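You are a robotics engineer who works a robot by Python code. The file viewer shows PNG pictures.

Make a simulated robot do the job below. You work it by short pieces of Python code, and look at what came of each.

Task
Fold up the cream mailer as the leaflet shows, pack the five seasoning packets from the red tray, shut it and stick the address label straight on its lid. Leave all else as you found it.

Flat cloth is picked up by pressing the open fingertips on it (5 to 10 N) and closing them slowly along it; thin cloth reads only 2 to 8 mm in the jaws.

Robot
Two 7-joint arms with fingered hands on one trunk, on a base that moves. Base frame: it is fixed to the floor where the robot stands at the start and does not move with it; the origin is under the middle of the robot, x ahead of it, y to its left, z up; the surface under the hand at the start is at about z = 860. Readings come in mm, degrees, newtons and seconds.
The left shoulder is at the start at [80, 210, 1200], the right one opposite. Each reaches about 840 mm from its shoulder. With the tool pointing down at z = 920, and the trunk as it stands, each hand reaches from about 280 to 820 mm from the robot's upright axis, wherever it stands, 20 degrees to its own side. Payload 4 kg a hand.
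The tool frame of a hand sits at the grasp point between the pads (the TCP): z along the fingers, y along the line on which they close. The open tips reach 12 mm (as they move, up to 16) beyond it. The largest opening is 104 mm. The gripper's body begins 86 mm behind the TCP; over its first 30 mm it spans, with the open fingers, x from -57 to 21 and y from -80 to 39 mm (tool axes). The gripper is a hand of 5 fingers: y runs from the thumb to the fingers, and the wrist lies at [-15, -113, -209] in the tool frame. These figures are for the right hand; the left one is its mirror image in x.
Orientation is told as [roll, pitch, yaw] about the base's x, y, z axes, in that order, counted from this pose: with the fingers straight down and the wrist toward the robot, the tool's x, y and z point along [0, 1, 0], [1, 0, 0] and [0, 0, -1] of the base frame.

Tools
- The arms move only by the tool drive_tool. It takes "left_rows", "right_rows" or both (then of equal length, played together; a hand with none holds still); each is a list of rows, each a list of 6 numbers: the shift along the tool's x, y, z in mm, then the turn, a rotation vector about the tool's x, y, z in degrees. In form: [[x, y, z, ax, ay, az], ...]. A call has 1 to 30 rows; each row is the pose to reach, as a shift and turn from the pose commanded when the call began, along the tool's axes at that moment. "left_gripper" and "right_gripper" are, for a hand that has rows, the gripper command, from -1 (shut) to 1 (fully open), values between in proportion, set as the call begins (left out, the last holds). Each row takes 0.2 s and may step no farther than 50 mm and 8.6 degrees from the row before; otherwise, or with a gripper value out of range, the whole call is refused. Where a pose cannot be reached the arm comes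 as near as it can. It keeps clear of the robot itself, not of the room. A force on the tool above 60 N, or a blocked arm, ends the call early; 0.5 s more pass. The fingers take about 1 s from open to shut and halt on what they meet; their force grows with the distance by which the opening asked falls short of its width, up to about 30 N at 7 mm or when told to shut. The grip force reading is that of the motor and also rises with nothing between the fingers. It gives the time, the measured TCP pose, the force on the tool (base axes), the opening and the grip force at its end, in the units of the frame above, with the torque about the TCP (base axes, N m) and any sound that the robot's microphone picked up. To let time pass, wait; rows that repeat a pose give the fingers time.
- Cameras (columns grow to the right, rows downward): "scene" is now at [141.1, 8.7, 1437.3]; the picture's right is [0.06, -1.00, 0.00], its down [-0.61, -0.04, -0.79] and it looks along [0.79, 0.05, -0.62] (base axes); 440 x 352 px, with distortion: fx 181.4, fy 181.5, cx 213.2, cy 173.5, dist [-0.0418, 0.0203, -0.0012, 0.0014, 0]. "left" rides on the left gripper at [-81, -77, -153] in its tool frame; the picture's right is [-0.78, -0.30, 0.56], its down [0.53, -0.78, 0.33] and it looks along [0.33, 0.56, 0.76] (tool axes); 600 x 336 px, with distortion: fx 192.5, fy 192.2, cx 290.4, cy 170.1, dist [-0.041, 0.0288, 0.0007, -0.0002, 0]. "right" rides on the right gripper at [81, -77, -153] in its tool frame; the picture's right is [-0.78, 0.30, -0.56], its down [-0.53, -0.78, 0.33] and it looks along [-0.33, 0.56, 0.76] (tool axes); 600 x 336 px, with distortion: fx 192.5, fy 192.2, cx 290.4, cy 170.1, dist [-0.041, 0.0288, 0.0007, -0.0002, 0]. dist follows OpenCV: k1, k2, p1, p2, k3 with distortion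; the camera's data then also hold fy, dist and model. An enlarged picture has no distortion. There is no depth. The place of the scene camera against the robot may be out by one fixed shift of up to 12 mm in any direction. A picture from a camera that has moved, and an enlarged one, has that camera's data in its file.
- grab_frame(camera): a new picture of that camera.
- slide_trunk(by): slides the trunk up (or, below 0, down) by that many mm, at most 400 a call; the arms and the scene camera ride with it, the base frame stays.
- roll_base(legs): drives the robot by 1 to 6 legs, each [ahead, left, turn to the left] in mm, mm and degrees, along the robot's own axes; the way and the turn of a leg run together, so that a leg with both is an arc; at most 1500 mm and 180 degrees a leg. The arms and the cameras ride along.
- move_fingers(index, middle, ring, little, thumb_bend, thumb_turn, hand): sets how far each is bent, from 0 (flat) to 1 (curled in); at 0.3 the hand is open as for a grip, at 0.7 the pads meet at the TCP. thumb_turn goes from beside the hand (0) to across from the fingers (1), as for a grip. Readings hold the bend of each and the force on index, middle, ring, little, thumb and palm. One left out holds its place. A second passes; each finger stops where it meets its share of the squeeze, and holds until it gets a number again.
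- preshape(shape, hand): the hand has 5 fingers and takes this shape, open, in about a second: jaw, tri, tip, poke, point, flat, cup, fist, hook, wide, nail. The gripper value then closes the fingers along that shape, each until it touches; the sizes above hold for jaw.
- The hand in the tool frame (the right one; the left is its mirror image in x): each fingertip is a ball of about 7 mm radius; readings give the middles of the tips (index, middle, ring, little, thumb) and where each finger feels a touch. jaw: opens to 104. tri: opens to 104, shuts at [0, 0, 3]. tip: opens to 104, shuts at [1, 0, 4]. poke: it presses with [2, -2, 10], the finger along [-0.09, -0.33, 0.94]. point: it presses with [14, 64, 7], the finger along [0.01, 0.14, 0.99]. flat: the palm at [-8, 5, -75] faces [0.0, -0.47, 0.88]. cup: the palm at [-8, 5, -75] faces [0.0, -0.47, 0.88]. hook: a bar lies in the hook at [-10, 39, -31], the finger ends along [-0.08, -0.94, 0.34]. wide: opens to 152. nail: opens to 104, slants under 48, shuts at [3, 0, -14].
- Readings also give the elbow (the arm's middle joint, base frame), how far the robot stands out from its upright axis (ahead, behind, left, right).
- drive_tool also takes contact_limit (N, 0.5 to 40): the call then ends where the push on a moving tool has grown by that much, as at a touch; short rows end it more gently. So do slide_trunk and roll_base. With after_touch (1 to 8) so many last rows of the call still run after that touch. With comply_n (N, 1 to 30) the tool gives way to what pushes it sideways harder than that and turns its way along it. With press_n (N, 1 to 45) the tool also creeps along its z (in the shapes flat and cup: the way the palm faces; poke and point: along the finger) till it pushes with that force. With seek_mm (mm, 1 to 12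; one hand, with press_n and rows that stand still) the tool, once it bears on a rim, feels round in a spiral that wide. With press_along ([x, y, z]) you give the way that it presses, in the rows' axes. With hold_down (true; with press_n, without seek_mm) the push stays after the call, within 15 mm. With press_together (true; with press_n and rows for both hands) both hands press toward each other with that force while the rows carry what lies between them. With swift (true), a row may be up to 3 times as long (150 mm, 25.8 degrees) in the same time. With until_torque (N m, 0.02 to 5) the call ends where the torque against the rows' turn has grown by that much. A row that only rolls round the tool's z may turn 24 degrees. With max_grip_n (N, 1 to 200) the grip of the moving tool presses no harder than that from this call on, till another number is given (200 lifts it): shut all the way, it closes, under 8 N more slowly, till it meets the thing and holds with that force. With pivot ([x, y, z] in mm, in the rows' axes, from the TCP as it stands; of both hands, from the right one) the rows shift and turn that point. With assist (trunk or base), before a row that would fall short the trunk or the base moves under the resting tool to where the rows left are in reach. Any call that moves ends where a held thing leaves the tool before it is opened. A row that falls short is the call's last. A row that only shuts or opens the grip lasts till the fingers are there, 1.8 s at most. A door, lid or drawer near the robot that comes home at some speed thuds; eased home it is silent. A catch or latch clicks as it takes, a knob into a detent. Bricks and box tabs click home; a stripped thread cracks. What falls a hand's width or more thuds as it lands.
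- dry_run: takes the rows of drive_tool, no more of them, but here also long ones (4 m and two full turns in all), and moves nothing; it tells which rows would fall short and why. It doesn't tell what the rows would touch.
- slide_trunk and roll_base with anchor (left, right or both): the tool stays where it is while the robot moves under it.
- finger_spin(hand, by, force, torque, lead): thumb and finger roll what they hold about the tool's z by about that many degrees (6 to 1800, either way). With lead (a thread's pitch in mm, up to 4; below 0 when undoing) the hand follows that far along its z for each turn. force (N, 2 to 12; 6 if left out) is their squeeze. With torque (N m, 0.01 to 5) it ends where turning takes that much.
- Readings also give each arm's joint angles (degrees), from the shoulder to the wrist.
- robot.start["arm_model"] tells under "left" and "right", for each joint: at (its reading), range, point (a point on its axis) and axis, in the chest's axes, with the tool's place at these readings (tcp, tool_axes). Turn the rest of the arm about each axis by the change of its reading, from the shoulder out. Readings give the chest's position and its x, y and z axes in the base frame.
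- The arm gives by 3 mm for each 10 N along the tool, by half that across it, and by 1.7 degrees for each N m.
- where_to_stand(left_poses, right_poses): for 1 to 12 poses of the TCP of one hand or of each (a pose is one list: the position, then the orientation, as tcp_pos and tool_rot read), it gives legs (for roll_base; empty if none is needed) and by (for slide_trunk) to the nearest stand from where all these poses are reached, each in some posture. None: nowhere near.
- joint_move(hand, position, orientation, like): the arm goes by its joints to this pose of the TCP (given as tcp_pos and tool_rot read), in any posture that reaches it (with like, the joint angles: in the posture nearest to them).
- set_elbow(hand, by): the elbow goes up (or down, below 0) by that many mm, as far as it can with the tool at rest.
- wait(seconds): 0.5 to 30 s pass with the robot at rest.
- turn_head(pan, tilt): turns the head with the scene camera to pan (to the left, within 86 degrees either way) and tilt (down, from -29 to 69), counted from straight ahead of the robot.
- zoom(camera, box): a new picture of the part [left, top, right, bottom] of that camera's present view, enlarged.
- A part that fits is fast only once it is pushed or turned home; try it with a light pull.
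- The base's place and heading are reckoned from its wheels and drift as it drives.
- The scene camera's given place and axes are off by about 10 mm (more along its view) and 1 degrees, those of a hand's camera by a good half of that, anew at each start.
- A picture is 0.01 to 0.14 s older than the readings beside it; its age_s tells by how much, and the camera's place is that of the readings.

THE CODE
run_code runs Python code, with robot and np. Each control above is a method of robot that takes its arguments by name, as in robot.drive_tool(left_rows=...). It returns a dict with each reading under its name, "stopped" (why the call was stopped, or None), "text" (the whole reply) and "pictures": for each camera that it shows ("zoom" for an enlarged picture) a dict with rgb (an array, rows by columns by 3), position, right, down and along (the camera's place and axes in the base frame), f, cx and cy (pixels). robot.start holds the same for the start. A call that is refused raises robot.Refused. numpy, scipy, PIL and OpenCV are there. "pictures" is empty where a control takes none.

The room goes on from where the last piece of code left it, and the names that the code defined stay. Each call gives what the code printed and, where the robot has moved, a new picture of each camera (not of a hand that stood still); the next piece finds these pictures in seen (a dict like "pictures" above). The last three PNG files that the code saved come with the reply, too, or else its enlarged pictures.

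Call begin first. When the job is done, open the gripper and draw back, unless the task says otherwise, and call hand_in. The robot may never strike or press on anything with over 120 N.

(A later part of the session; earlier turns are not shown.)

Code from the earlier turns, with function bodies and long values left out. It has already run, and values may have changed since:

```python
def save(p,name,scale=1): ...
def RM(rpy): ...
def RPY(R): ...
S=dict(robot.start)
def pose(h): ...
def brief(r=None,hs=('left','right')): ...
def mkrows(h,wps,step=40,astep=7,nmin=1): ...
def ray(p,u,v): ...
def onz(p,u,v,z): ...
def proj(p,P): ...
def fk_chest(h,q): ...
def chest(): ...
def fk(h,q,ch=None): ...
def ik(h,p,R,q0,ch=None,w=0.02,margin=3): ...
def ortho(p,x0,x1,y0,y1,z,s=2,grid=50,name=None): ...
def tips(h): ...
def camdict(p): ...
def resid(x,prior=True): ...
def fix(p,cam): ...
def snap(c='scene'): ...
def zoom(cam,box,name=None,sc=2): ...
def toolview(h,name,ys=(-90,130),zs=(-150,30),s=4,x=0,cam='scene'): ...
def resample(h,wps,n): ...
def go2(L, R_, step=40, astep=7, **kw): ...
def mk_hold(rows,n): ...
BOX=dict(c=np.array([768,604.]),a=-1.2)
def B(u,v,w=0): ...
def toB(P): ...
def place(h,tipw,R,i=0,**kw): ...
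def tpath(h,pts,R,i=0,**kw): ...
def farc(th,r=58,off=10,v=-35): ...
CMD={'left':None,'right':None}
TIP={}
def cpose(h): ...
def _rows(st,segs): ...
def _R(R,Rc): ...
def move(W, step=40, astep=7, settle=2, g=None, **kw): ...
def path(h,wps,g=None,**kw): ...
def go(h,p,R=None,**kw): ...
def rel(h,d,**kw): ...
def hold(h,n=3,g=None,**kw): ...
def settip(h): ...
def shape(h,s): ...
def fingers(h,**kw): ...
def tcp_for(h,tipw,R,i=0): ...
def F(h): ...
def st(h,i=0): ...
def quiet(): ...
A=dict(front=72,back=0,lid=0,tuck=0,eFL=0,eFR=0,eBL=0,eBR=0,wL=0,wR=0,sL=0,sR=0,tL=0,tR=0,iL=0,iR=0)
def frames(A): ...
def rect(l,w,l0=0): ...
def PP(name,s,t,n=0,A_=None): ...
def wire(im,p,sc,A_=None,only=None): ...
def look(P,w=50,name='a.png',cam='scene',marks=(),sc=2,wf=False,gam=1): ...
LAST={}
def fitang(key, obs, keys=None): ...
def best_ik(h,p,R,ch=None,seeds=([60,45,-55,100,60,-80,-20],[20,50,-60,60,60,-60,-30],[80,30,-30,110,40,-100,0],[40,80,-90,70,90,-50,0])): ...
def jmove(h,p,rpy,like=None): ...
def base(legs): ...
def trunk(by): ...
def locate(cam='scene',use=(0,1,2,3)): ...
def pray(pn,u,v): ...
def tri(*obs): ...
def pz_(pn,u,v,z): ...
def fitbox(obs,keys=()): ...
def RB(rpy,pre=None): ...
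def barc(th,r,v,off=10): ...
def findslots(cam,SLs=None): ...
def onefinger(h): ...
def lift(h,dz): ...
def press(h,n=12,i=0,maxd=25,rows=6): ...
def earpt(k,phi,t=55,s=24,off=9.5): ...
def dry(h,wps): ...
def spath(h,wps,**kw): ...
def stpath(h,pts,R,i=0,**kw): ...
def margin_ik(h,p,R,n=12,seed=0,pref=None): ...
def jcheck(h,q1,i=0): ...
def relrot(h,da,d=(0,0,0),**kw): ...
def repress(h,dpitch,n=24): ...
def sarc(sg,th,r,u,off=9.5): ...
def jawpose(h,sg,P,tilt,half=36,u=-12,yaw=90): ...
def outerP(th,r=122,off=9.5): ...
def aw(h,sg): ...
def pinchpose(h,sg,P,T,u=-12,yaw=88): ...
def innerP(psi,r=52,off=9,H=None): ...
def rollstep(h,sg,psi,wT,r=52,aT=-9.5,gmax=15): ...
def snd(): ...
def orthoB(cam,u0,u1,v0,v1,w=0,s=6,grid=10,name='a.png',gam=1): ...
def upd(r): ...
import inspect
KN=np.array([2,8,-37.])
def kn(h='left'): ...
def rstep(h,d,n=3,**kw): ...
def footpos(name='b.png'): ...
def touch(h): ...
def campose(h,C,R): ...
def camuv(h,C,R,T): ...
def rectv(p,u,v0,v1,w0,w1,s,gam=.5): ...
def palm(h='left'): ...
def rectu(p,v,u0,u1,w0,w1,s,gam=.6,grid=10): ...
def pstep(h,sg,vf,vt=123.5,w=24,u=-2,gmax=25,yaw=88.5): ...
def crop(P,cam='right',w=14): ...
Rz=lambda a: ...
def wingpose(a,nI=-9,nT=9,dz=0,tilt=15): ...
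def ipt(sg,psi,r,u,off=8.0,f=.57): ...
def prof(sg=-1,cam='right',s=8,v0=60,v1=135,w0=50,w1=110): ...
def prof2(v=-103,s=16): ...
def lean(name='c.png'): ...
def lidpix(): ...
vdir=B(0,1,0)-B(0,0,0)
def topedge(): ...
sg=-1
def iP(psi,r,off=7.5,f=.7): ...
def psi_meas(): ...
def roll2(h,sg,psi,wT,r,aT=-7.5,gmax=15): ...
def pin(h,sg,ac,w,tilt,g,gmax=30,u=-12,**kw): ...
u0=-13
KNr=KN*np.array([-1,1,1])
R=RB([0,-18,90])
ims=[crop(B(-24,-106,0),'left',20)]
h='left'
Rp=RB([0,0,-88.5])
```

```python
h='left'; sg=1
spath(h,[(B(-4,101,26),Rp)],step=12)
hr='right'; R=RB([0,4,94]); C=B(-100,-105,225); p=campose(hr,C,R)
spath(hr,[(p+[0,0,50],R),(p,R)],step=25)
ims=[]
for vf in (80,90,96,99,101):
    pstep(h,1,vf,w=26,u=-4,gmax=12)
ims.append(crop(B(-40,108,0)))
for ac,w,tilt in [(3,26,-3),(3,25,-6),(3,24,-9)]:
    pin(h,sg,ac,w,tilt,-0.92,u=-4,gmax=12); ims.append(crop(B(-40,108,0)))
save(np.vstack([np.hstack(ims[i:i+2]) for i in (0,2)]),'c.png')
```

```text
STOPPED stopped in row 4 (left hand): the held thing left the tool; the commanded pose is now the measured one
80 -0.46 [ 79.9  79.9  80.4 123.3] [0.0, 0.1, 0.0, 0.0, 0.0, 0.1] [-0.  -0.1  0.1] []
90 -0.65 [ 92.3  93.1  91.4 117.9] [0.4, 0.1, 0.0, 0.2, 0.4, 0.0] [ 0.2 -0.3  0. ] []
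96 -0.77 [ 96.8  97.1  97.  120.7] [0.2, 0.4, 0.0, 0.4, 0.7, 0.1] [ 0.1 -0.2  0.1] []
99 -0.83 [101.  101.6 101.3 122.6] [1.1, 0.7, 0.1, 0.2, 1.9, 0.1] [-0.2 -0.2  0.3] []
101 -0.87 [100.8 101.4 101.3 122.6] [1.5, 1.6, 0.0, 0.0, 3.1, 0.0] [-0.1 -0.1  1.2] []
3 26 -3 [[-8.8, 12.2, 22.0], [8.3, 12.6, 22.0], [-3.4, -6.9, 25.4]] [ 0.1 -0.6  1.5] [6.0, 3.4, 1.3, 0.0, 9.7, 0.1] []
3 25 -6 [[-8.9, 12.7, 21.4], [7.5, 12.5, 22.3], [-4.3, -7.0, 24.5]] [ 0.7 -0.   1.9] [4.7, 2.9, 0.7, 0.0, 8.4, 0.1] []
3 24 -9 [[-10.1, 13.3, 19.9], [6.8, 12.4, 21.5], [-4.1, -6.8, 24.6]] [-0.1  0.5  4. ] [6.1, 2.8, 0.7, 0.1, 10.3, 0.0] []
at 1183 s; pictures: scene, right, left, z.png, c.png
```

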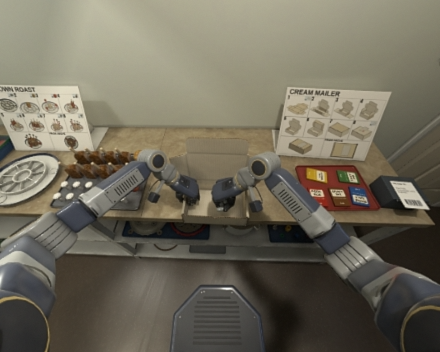

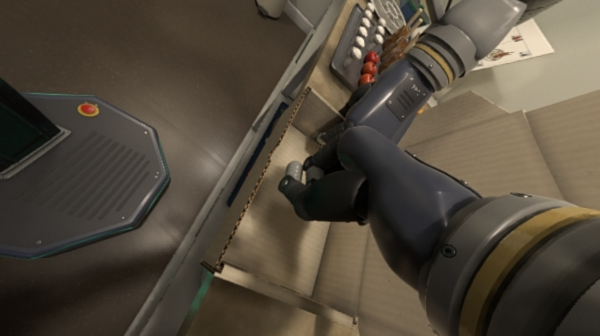

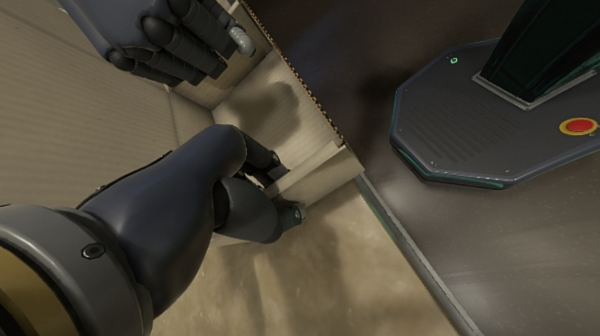

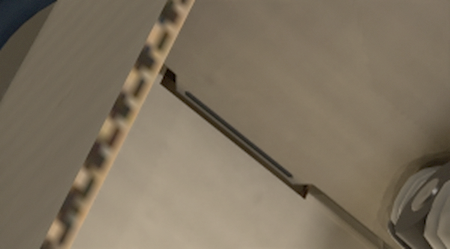

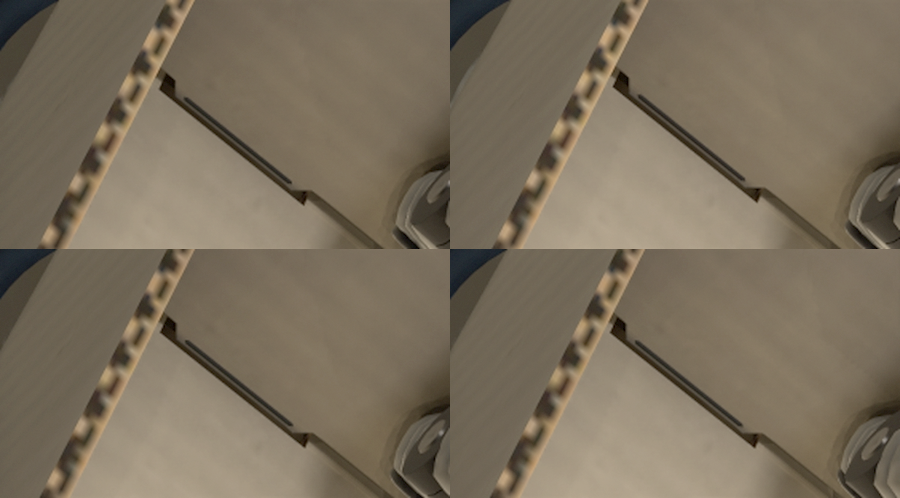

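```python
h='left'; pin(h,1,3,26,0,-0.92,u=-4,gmax=12)
h='right'
rel(h,[0,-20,25],step=20)
onefinger(h); upd(robot.wait(seconds=3)); settip(h); print(TIP[h][0])
R=RB([0,4,94])
stpath(h,[B(-45,70,60),B(-45,92,18),B(-45,101,13)],R,step=8); print(toB(tips(h))[0],F(h))
press(h,9,maxd=16)
look(B(-20,100,30),25,'a.png',sc=1.5,gam=.7)
```

```text
3 26 0 [[-8.2, 14.9, 22.1], [6.1, 14.8, 22.1], [-3.8, -5.3, 24.6]] [-0.1 -0.1  0.1] [4.7, 2.8, 1.2, 0.0, 8.6, 0.0] []
right [ 7.5 53.5  4.5] [0.33, 0.93, 0.95, 0.96, 1.0, 1.0]
[ 11.4  96.4 -25. ]
[-45.7 102.3  12.4] [-0.4 -3.2  0.2]
press right [-47.  100.8   3.6] [-0.8 -3.2  4.8] [10.8, 0.1, 0.0, 0.0, 0.0, 0.0] None
at 1202 s; pictures: scene, right, left, a.png
```

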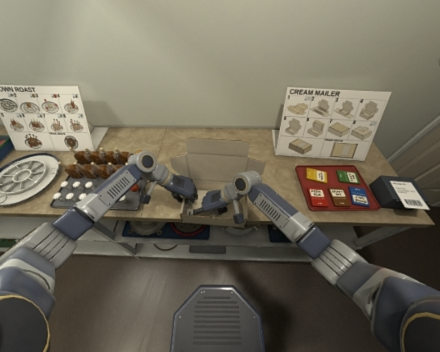

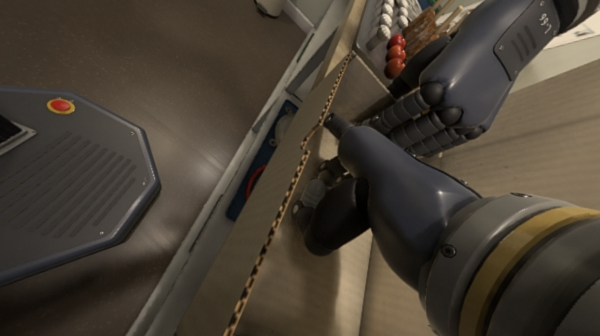

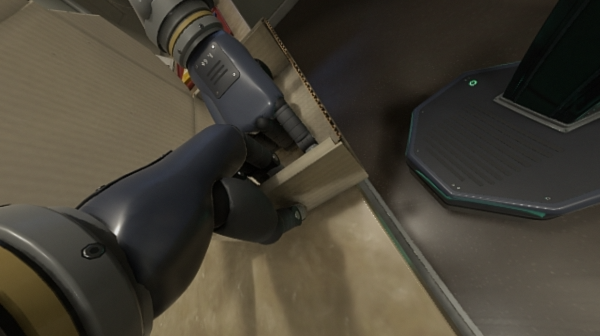

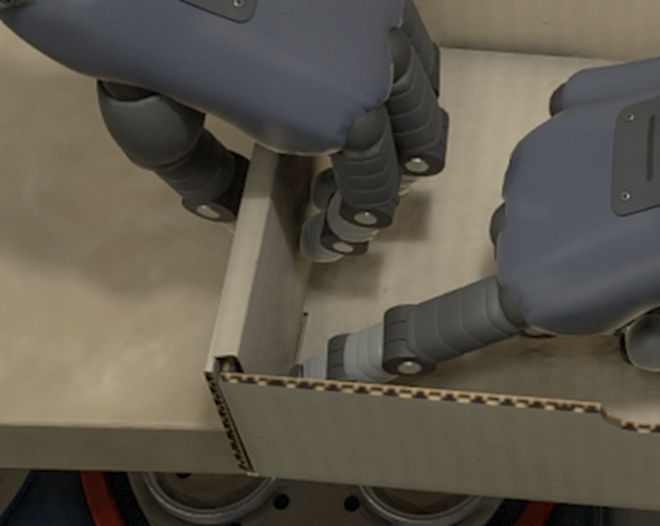

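```python
h='left'
hold(h,6,g=-0.5,max_grip_n=200); rel(h,[0,0,105],step=15); print(toB(tips(h))[[0,4]],toB(tips('right'))[0],F('right'))
shape(h,'fist'); fingers(h,thumb_bend=0.5,thumb_turn=0); upd(robot.wait(seconds=2)); settip(h)
R=RB([0,-18,-90])
stpath(h,[B(2,111,100)],R,i=KN,step=10)
rel(h,[0,0,-25],step=2,contact_limit=2,settle=0)
print(kn(h),F(h),S[h+'_finger forces'],touch(h))
look(B(-20,105,30),18,'b.png',sc=1.5,gam=.7)
for n in (10,24):
    r=hold(h,4,press_n=n,press_along=[float(v) for v in pose(h)[1].T@[0,0,-1.]])
    print(n,kn(h),F(h),S[h+'_finger forces'],snd(),touch(h),toB(tips('right'))[0])
look(B(-20,105,30),18,'a.png',sc=1.5,gam=.7)
```

```text
[[ -8.9  92.5 128.1]
 [ -4.3 133.2 128.8]] [-44.8 104.6   4.5] [0.2 1.7 9.5]
[  2.1 113.1  82.8] [ 0.4 -0.3  0.1] [0.0, 0.3, 0.0, 0.0, 0.0, 0.0] [[-4.7, 104.5, 43.2], [11.3, 105.2, 42.3], [28.8, 105.5, 46.6], [43.3, 108.8, 58.0], [-0.3, 113.6, 40.3]]
STOPPED stopped in row 2 (right hand): the held thing left the tool; the commanded pose is now the measured one
10 [  2.6 112.8  82.3] [-0.8 -0.8  3. ] [0.0, 1.8, 0.0, 0.0, 0.0, 0.1] [] [None, [10.4, 118.6, 74.4], None, None, None] [-46.3 105.8   4.9]
NEW heard: click, click
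24 [  1.8 111.   77.5] [-1.5 -2.  16.1] [2.7, 19.8, 0.0, 0.0, 0.1, 0.0] ['heard: click, click'] [[-6.0, 118.1, 70.6], [10.0, 118.6, 70.7], None, None, None] [-46.6 105.6   4.7]
at 1219 s; pictures: scene, right, left, b.png, a.png
```

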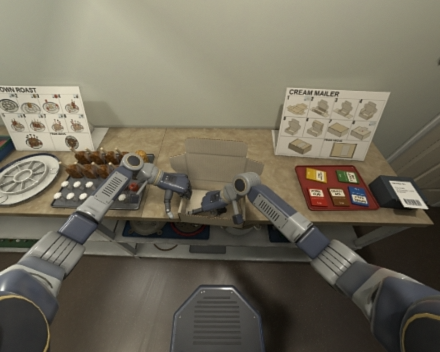

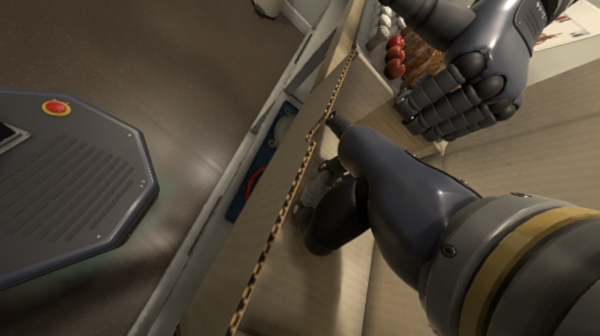

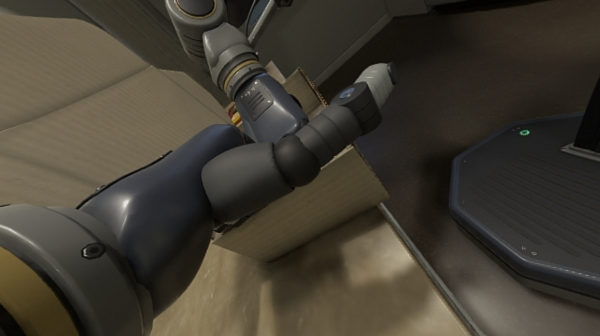

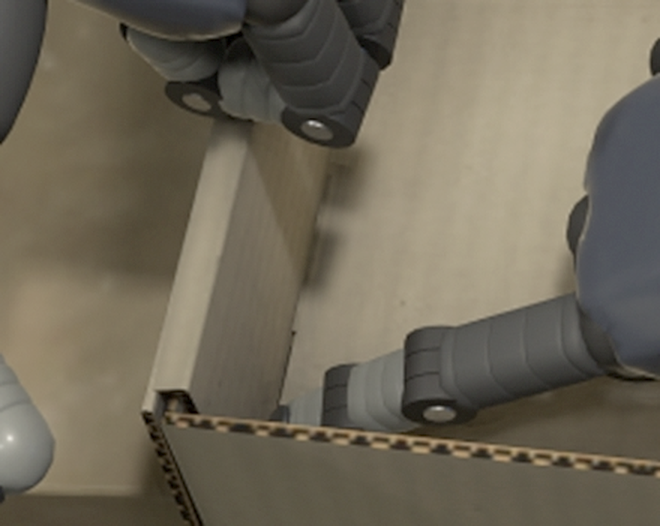

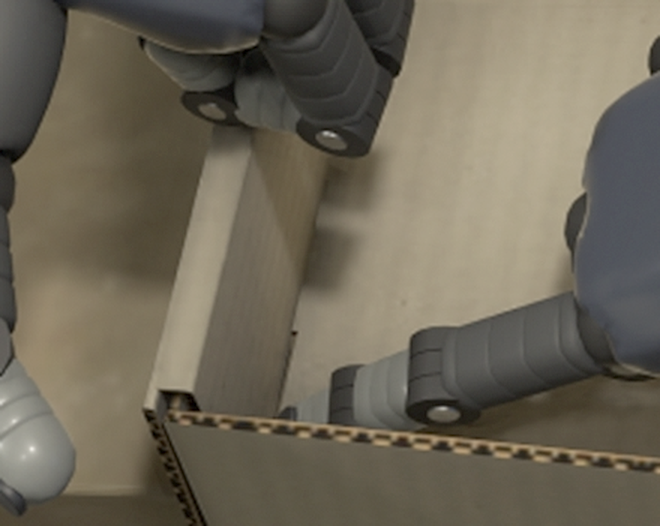

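```python
h='left'
r=hold(h,5,press_n=30,press_along=[float(v) for v in pose(h)[1].T@[0,0,-1.]]); print(kn(h),F(h),snd())
h='right'; rstep(h,-vdir*3+[0,0,6]); rstep(h,-vdir*8+[0,0,12]); print(toB(tips(h))[0],F(h))
h='left'; rstep(h,[0,0,10],n=2); rstep(h,[0,0,12],n=2); rstep(h,[0,0,20],n=3); print(kn(h),F(h),snd())
CMD[h]=None; rel(h,[0,30,70],step=20)
h='right'; CMD[h]=None; rel(h,-vdir*25+np.array([0,0,65]),step=12)
look(B(-20,108,0),40,'r.png',cam='right',sc=1.5,gam=.6)
look(B(0,0,40),62,'a.png',wf=True)
```

```text
[  2.3 110.1  75.4] [-2.7 -3.4 27.2] []
[-47.1  91.1  10.9] [-0.1 -0.2  0.1]
[  5.1 111.7 103.3] [-0.1  0.1  0. ] []
at 1230 s; pictures: scene, right, left, r.png, a.png
```

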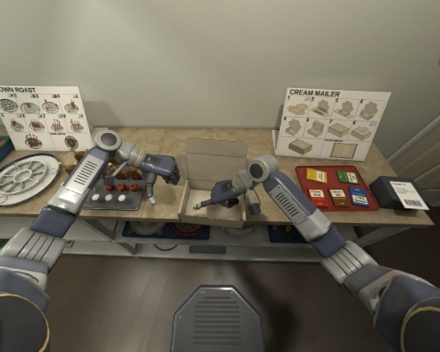

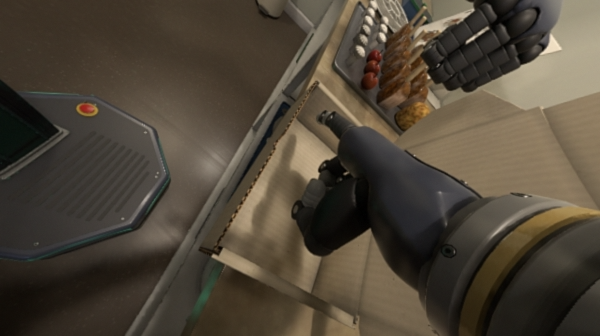

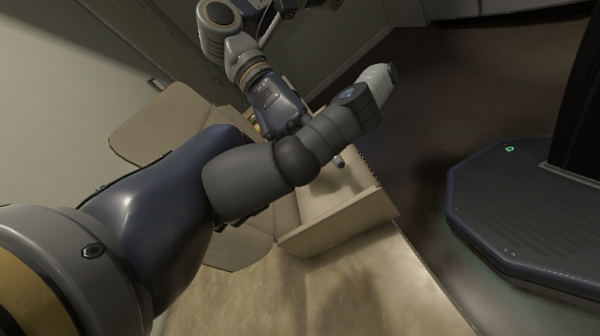

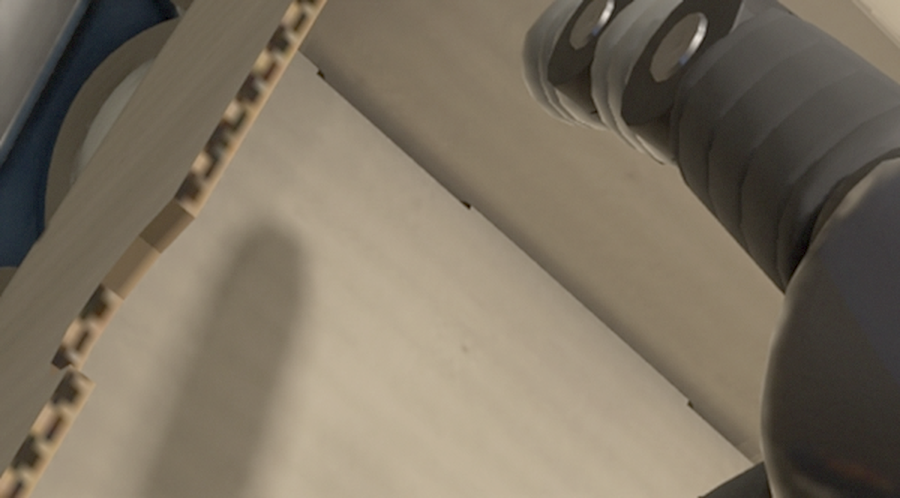

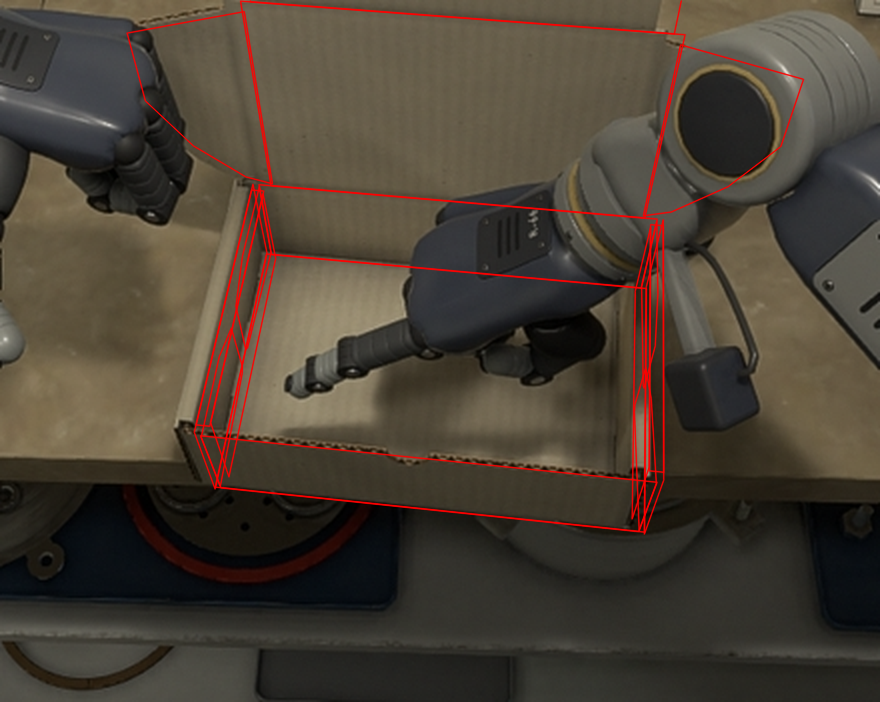

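```python
h='right'
rel(h,[0,-150,70],step=25)
shape(h,'jaw'); hold(h,6,g=-0.5); settip(h)
shape('left','jaw'); hold('left',4,g=-0.5)
BOX['c']=np.array(BOX['c'])+6*vdir[:2]
Rr=RB([0,0,88.5])
spath(h,[(B(-5,-113,130),Rr)],step=25)
look(B(0,0,40),62,'a.png',wf=True)
```

```text
at 1241 s; pictures: scene, right, left, a.png
```

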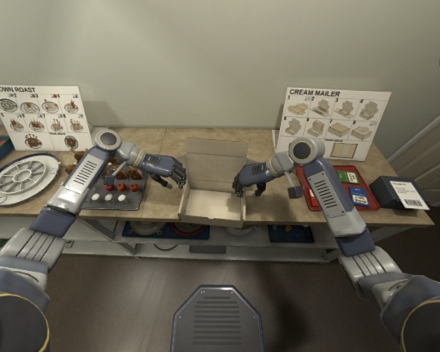

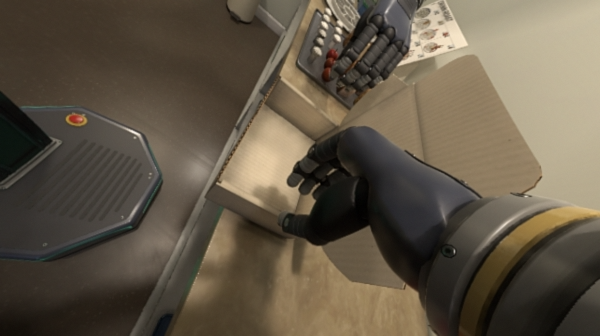

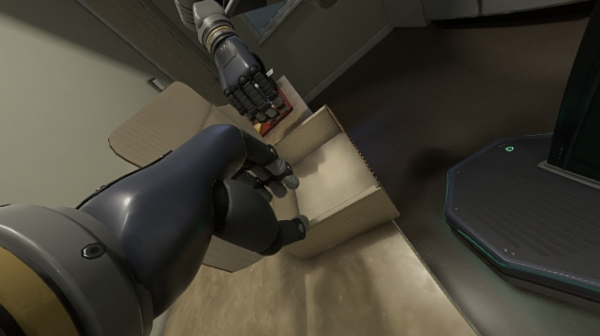

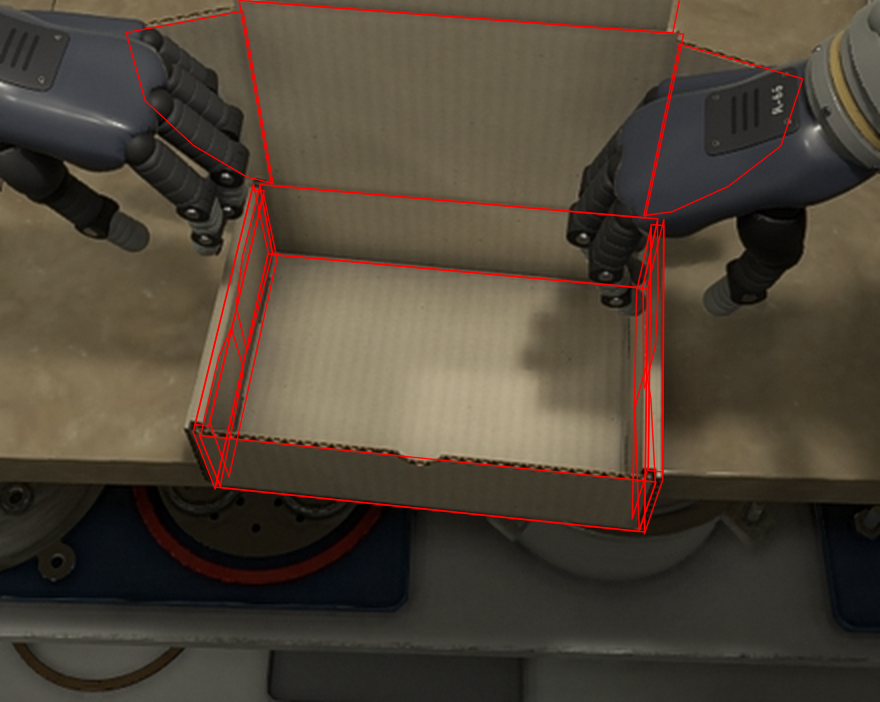

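```python
spath('left',[(np.array([600,830,1100.]),RM([0,0,-50]))],step=35)
h='right'
spath(h,[(B(-5,-113,36),Rr)],step=12)
hold(h,10,g=-0.95,max_grip_n=8); print(toB(tips(h)),S[h+'_finger forces'],snd())
p,R=cpose(h)
spath(h,[(p+[10,-25,0.5],Rz(3)@R),(np.array([718,425,p[2]+0.5]),Rz(8)@R)],step=6,astep=2); print(F(h),S[h+'_finger forces'],snd())
BOX['c']=np.array([720.,538.]); BOX['a']=0
look(B(0,0,40),62,'a.png',wf=True)
```

```text
[[  -9.7 -103.4   29.4]
 [   7.7 -104.6   29.9]
 [  25.1 -104.    32.9]
 [  40.  -107.1   45.8]
 [  -3.9 -124.5   32.1]] [3.7, 1.4, 0.5, 0.8, 6.2, 0.0] []
[-0.3  0.1 -0.1] [3.8, 1.7, 0.6, 0.3, 6.4, 0.0] []
at 1253 s; pictures: scene, right, left, a.png
```

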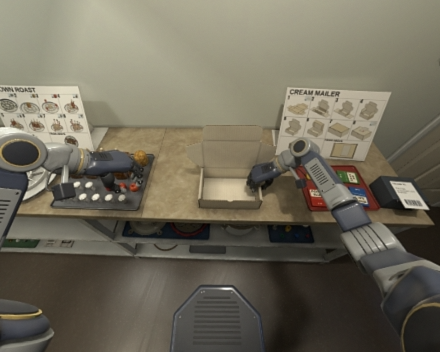

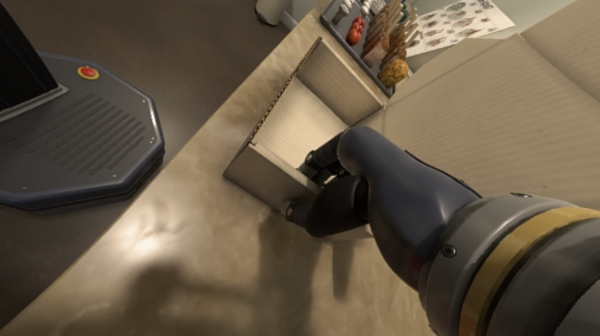

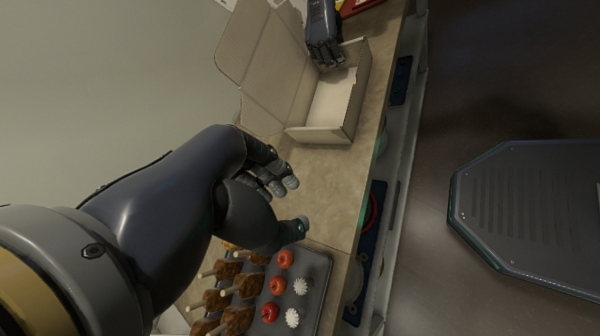

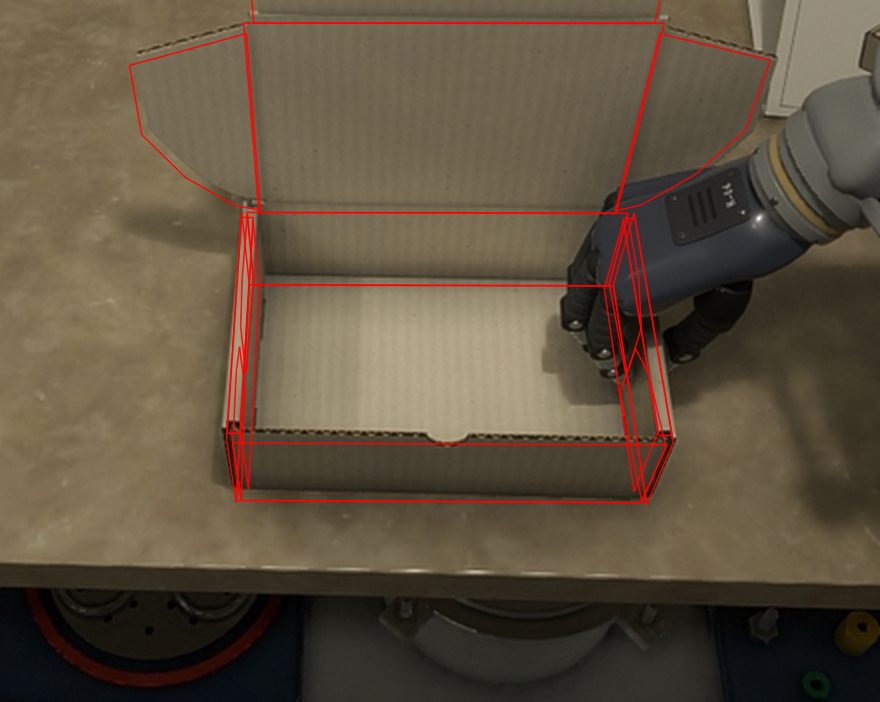

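```python
h='right'
hold(h,6,g=-0.5,max_grip_n=200); rel(h,[0,0,100],step=15)
spath(h,[(np.array([660,250,1080.]),RM([0,0,40])),(np.array([700,20,1040.]),RM([0,0,0]))],step=35,g=0.3)
print(S[h+'_joint angles'])
p=look([750,100,866],150,'r.png',cam='right',sc=1.5)
ortho(p,620,890,-70,260,872,s=2.7,grid=20,name='c.png')
look(B(0,0,40),62,'a.png',wf=True,sc=1.5)
```

```text
[69.0, 53.2, -35.4, 65.5, 49.9, -79.0, -32.6]
at 1261 s; pictures: scene, right, r.png, c.png, a.png
```

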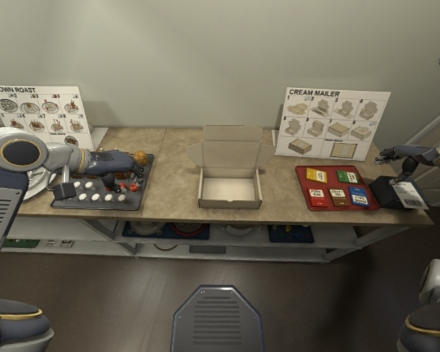

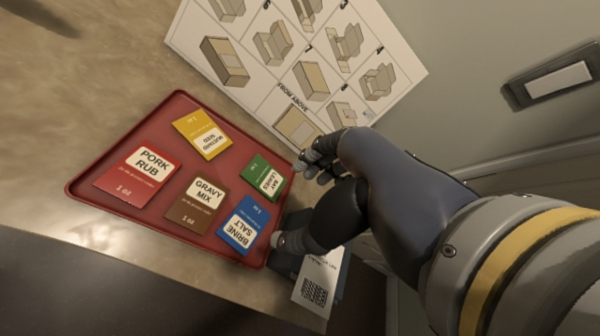

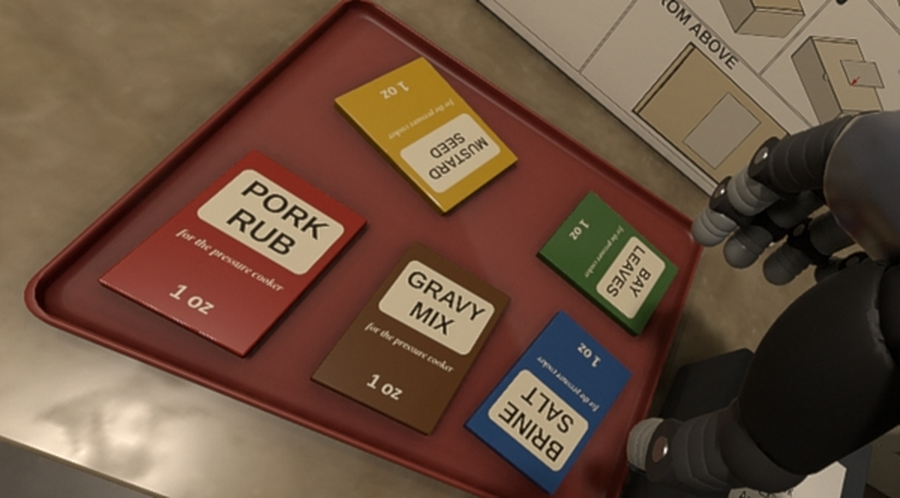

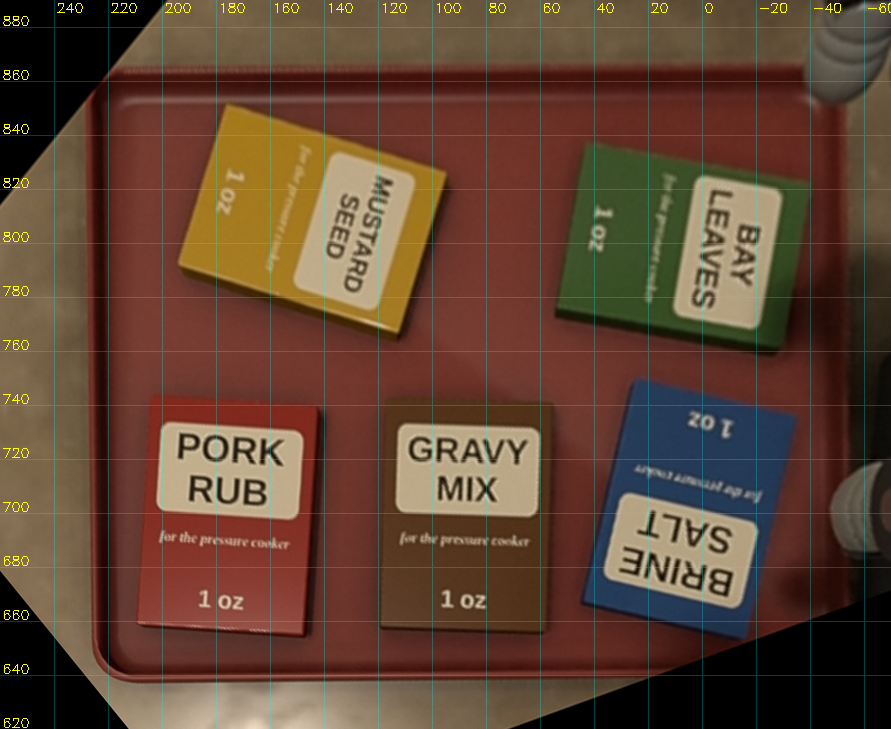

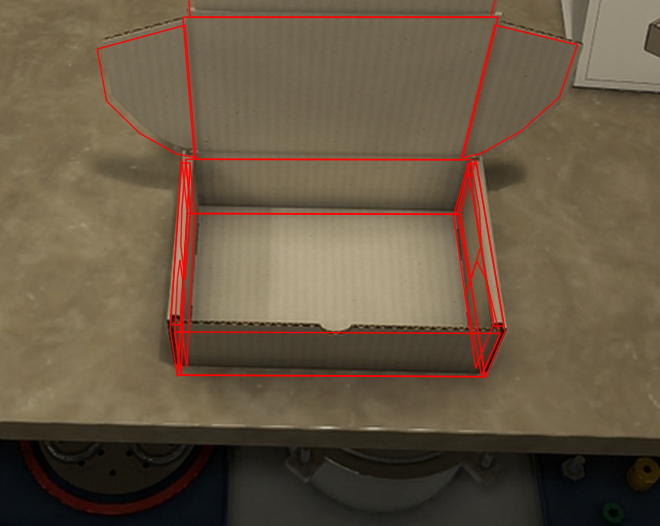

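```python
fitbox([('a','front',71,113,175,323),('a','front',71,-114.5,502,328),('a','lid',147,106,186,12),('a','lid',147,-106,497,13),('a','back',1.5,108,198,206),('a','back',1.5,-108,458,208)],['front','back'])
h='right'
spath(h,[(np.array([650,60,1010.]),RM([0,-25,10]))],step=35)
p=look([740,120,866],120,'s.png',cam='right',sc=1.5); print(p['position'],LAST['r']['position'])
ortho(p,620,890,-70,260,872,s=2.7,grid=20,name='c.png')
```

```text
BOX [726.7 536.6] -0.55 {'front': 86.4, 'back': 88.2} res [ 0.5  0.4 -0.1 -0.4 -0.1 -0.8  3.2  0.1  0.9  0.1 -5.3  0.7]
[ 493.3  116.  1113.7] [ 612.8  102.5 1196.1]
at 1263 s; pictures: scene, right, s.png, c.png
```

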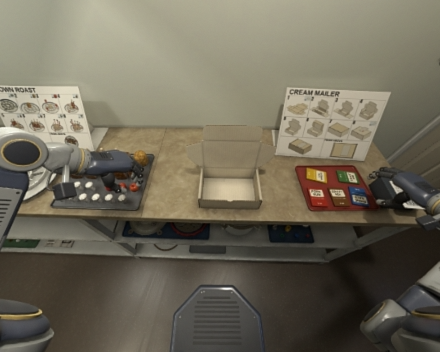

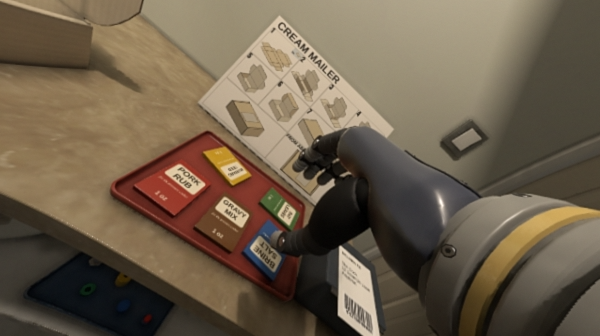

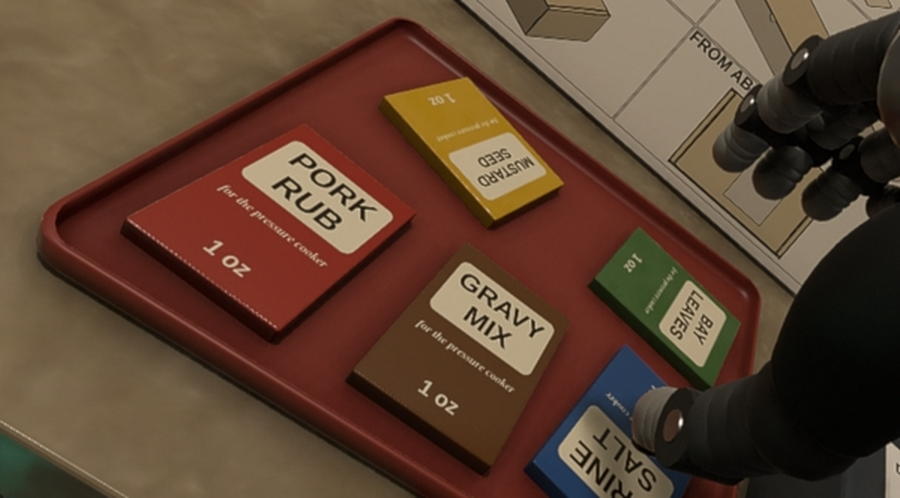

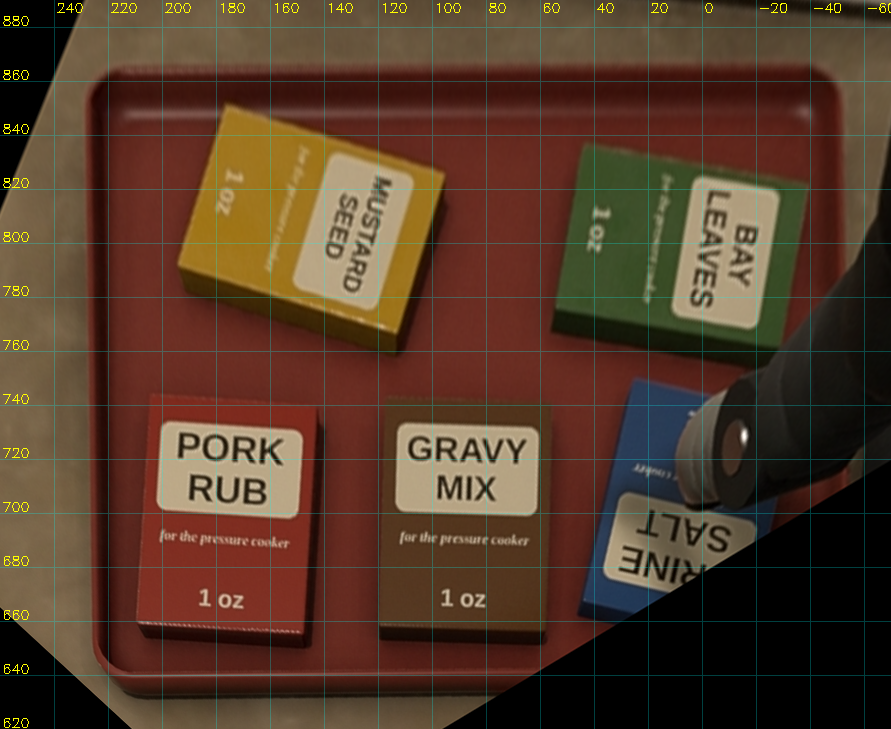

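```python
PK={'PORK':(699.8,175.5,86.6),'GRAVY':(699.8,88,88.7),'BRINE':(701.9,4.4,76.8),'MUSTARD':(809.3,144.4,-16.9),'BAY':(799,6.7,-9.6)}
h='right'
def above(name,g=0.33,dx=3,dy=0,z=905):
    x,y,yaw=PK[name]; R=RM([0,-1.5,yaw]); p=np.array([x,y,z])+R@np.array([dx,dy,0])
    spath(h,[(np.r_[p[:2],1010],R)],step=35,g=g,max_grip_n=200); spath(h,[(p,R)],step=20); settip(h)
    print(tips(h).round(1).tolist(),S[h+'_joint angles'])
above('GRAVY')
rel(h,[0,0,-22],step=5)
rel(h,[0,0,-14],step=1.5,contact_limit=2.5,settle=0)
print(tips(h).round(1).tolist(),F(h),S[h+'_finger forces'])
look([700,88,868],70,'r.png',cam='right',sc=1.5,gam=.7)
look([700,88,868],25,'a.png',sc=1.5,gam=.7)
```

```text
right hand would fall short: row 1 (row 1: joint 4 at its end (1 is at the shoulder); short by 105.0 mm and 0.0 degrees; the last pose is in reach with the trunk moved by -150.0 mm; with assist the robot looks for a place from which the rows are in reach)
Traceback (most recent call last):
  File "code174", line 8, in <module>
    above('GRAVY')
    ~~~~~^^^^^^^^^
  File "code174", line 6, in above
    spath(h,[(np.r_[p[:2],1010],R)],step=35,g=g,max_grip_n=200); spath(h,[(p,R)],step=20); settip(h)
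                                                                 ~~~~~^^^^^^^^^^^^^^^^^^^
  File "code61", line 7, in spath
    if not dry(h,wps): raise RuntimeError('not in reach')
                       ^^^^^^^^^^^^^^^^^^^^^^^^^^^^^^^^^^
RuntimeError: not in reach
at 1266 s; pictures: scene, right
```

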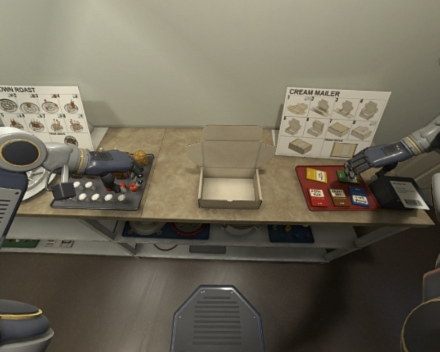

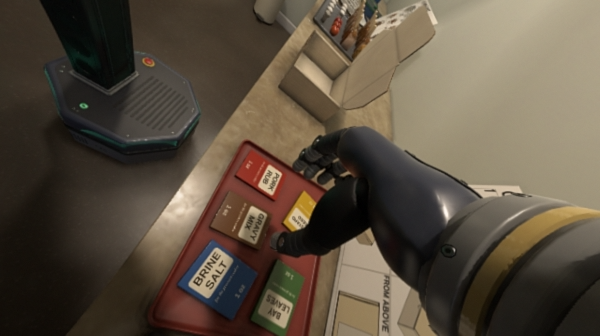

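```python
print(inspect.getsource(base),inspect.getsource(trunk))
h='right'
spath(h,[(np.array([640,250,1090.]),RM([0,0,30]))],step=35)
base([[20,-230,0]])
print(S['robot x, y, heading'],pose('right')[0],pose('left')[0])
spath(h,[(np.array([690,30,1060.]),RM([0,0,0]))],step=35)
p=look([750,100,866],150,'r.png',cam='right',sc=1)
ortho(p,620,890,-70,260,872,s=2.7,grid=20,name='c.png')
look(B(0,0,40),55,'a.png',wf=True)
```

```text
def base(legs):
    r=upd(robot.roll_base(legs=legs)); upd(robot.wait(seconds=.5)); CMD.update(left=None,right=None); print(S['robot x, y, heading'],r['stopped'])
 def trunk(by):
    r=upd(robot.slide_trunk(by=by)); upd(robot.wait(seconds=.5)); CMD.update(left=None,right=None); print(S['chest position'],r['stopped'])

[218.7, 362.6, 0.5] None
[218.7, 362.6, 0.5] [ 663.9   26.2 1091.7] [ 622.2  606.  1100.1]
at 1273 s; pictures: scene, right, left, r.png, c.png, a.png
```

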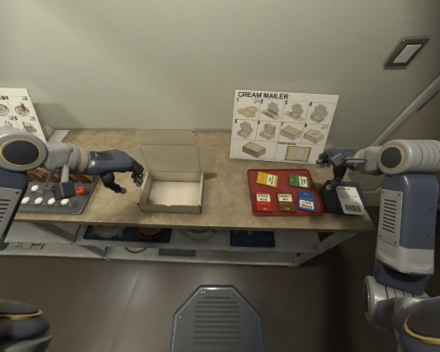

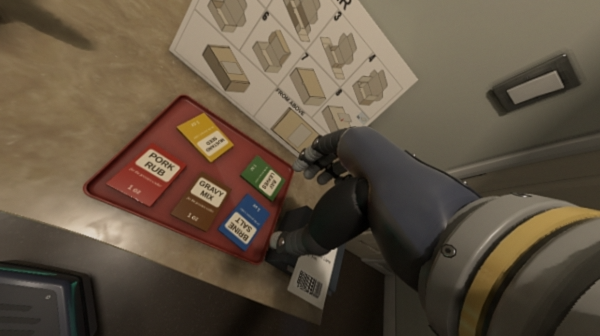

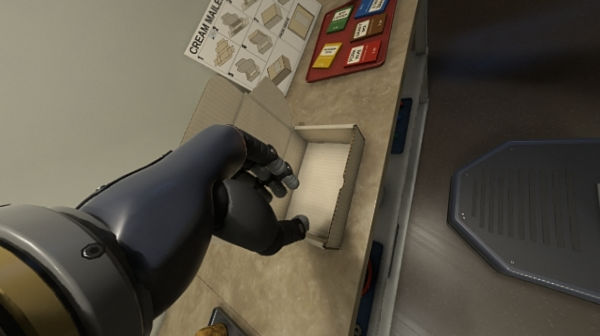

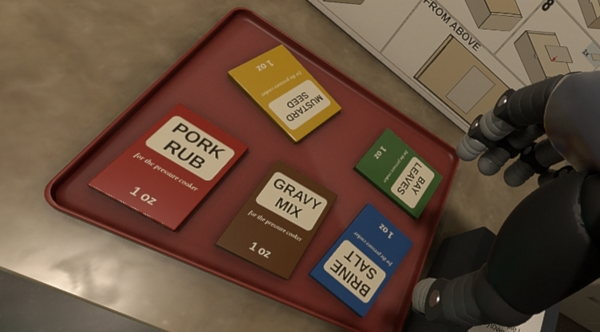

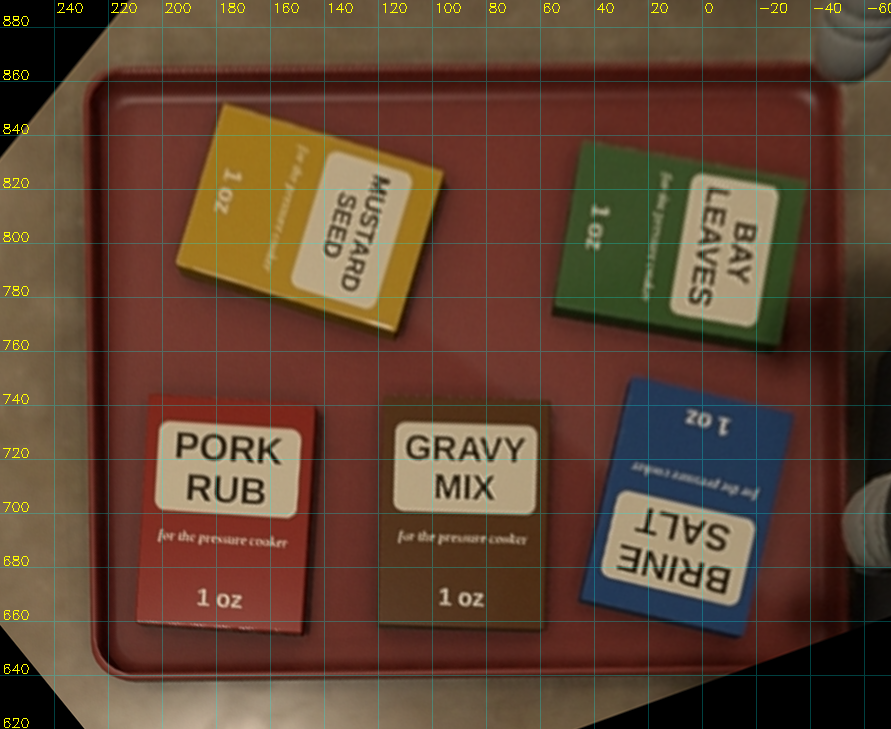

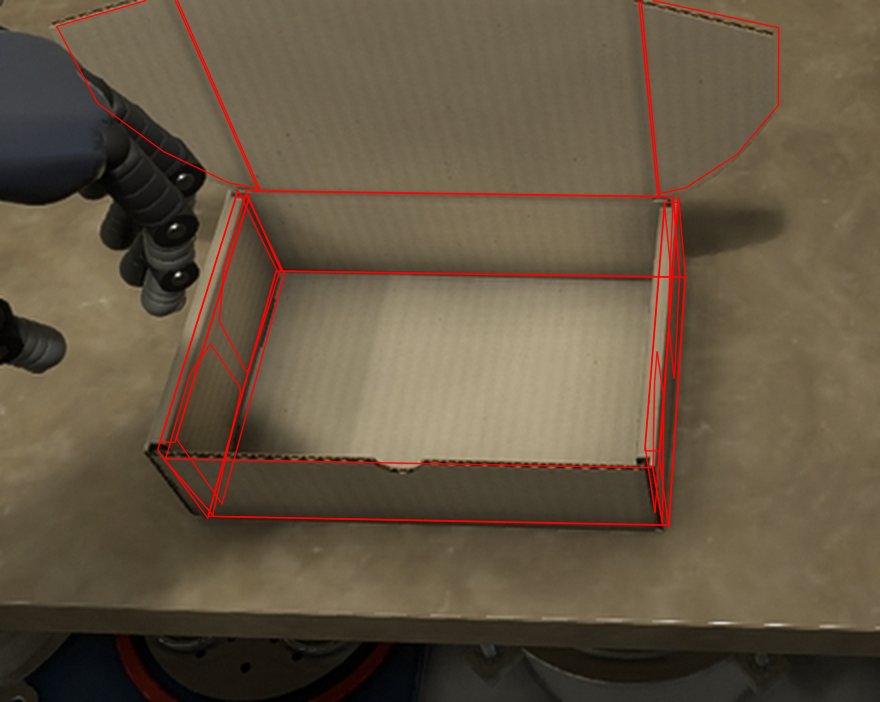

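```python
for k in PK: PK[k]=(PK[k][0]+.3,PK[k][1]+.8,PK[k][2])
BOX['c']=np.array(BOX['c'])+[0,2.5]
spath('left',[(np.array([600,790,1120.]),RM([0,0,-10]))],step=35)
h='right'
above('GRAVY')
rel(h,[0,0,-22],step=5)
rel(h,[0,0,-14],step=1.5,contact_limit=2.5,settle=0)
print(tips(h).round(1).tolist(),F(h),S[h+'_finger forces'])
look([700,88,868],70,'r.png',cam='right',sc=1.5,gam=.7)
look([700,88,868],25,'a.png',sc=1.5,gam=.7)
```

```text
[[691.7, 130.1, 901.5], [708.7, 130.6, 902.2], [725.8, 131.2, 905.9], [740.1, 131.1, 918.9], [697.2, 47.7, 900.7]] [52.4, 42.7, -54.3, 62.2, 72.1, -93.5, -93.3]
[[690.1, 129.6, 881.4], [707.1, 130.1, 882.3], [724.2, 130.7, 886.0], [738.4, 130.7, 899.1], [694.9, 44.9, 881.4]] [-0.8  0.1  2.8] [0.0, 0.0, 0.0, 0.0, 2.4, 0.0]
at 1282 s; pictures: scene, right, left, r.png, a.png
```

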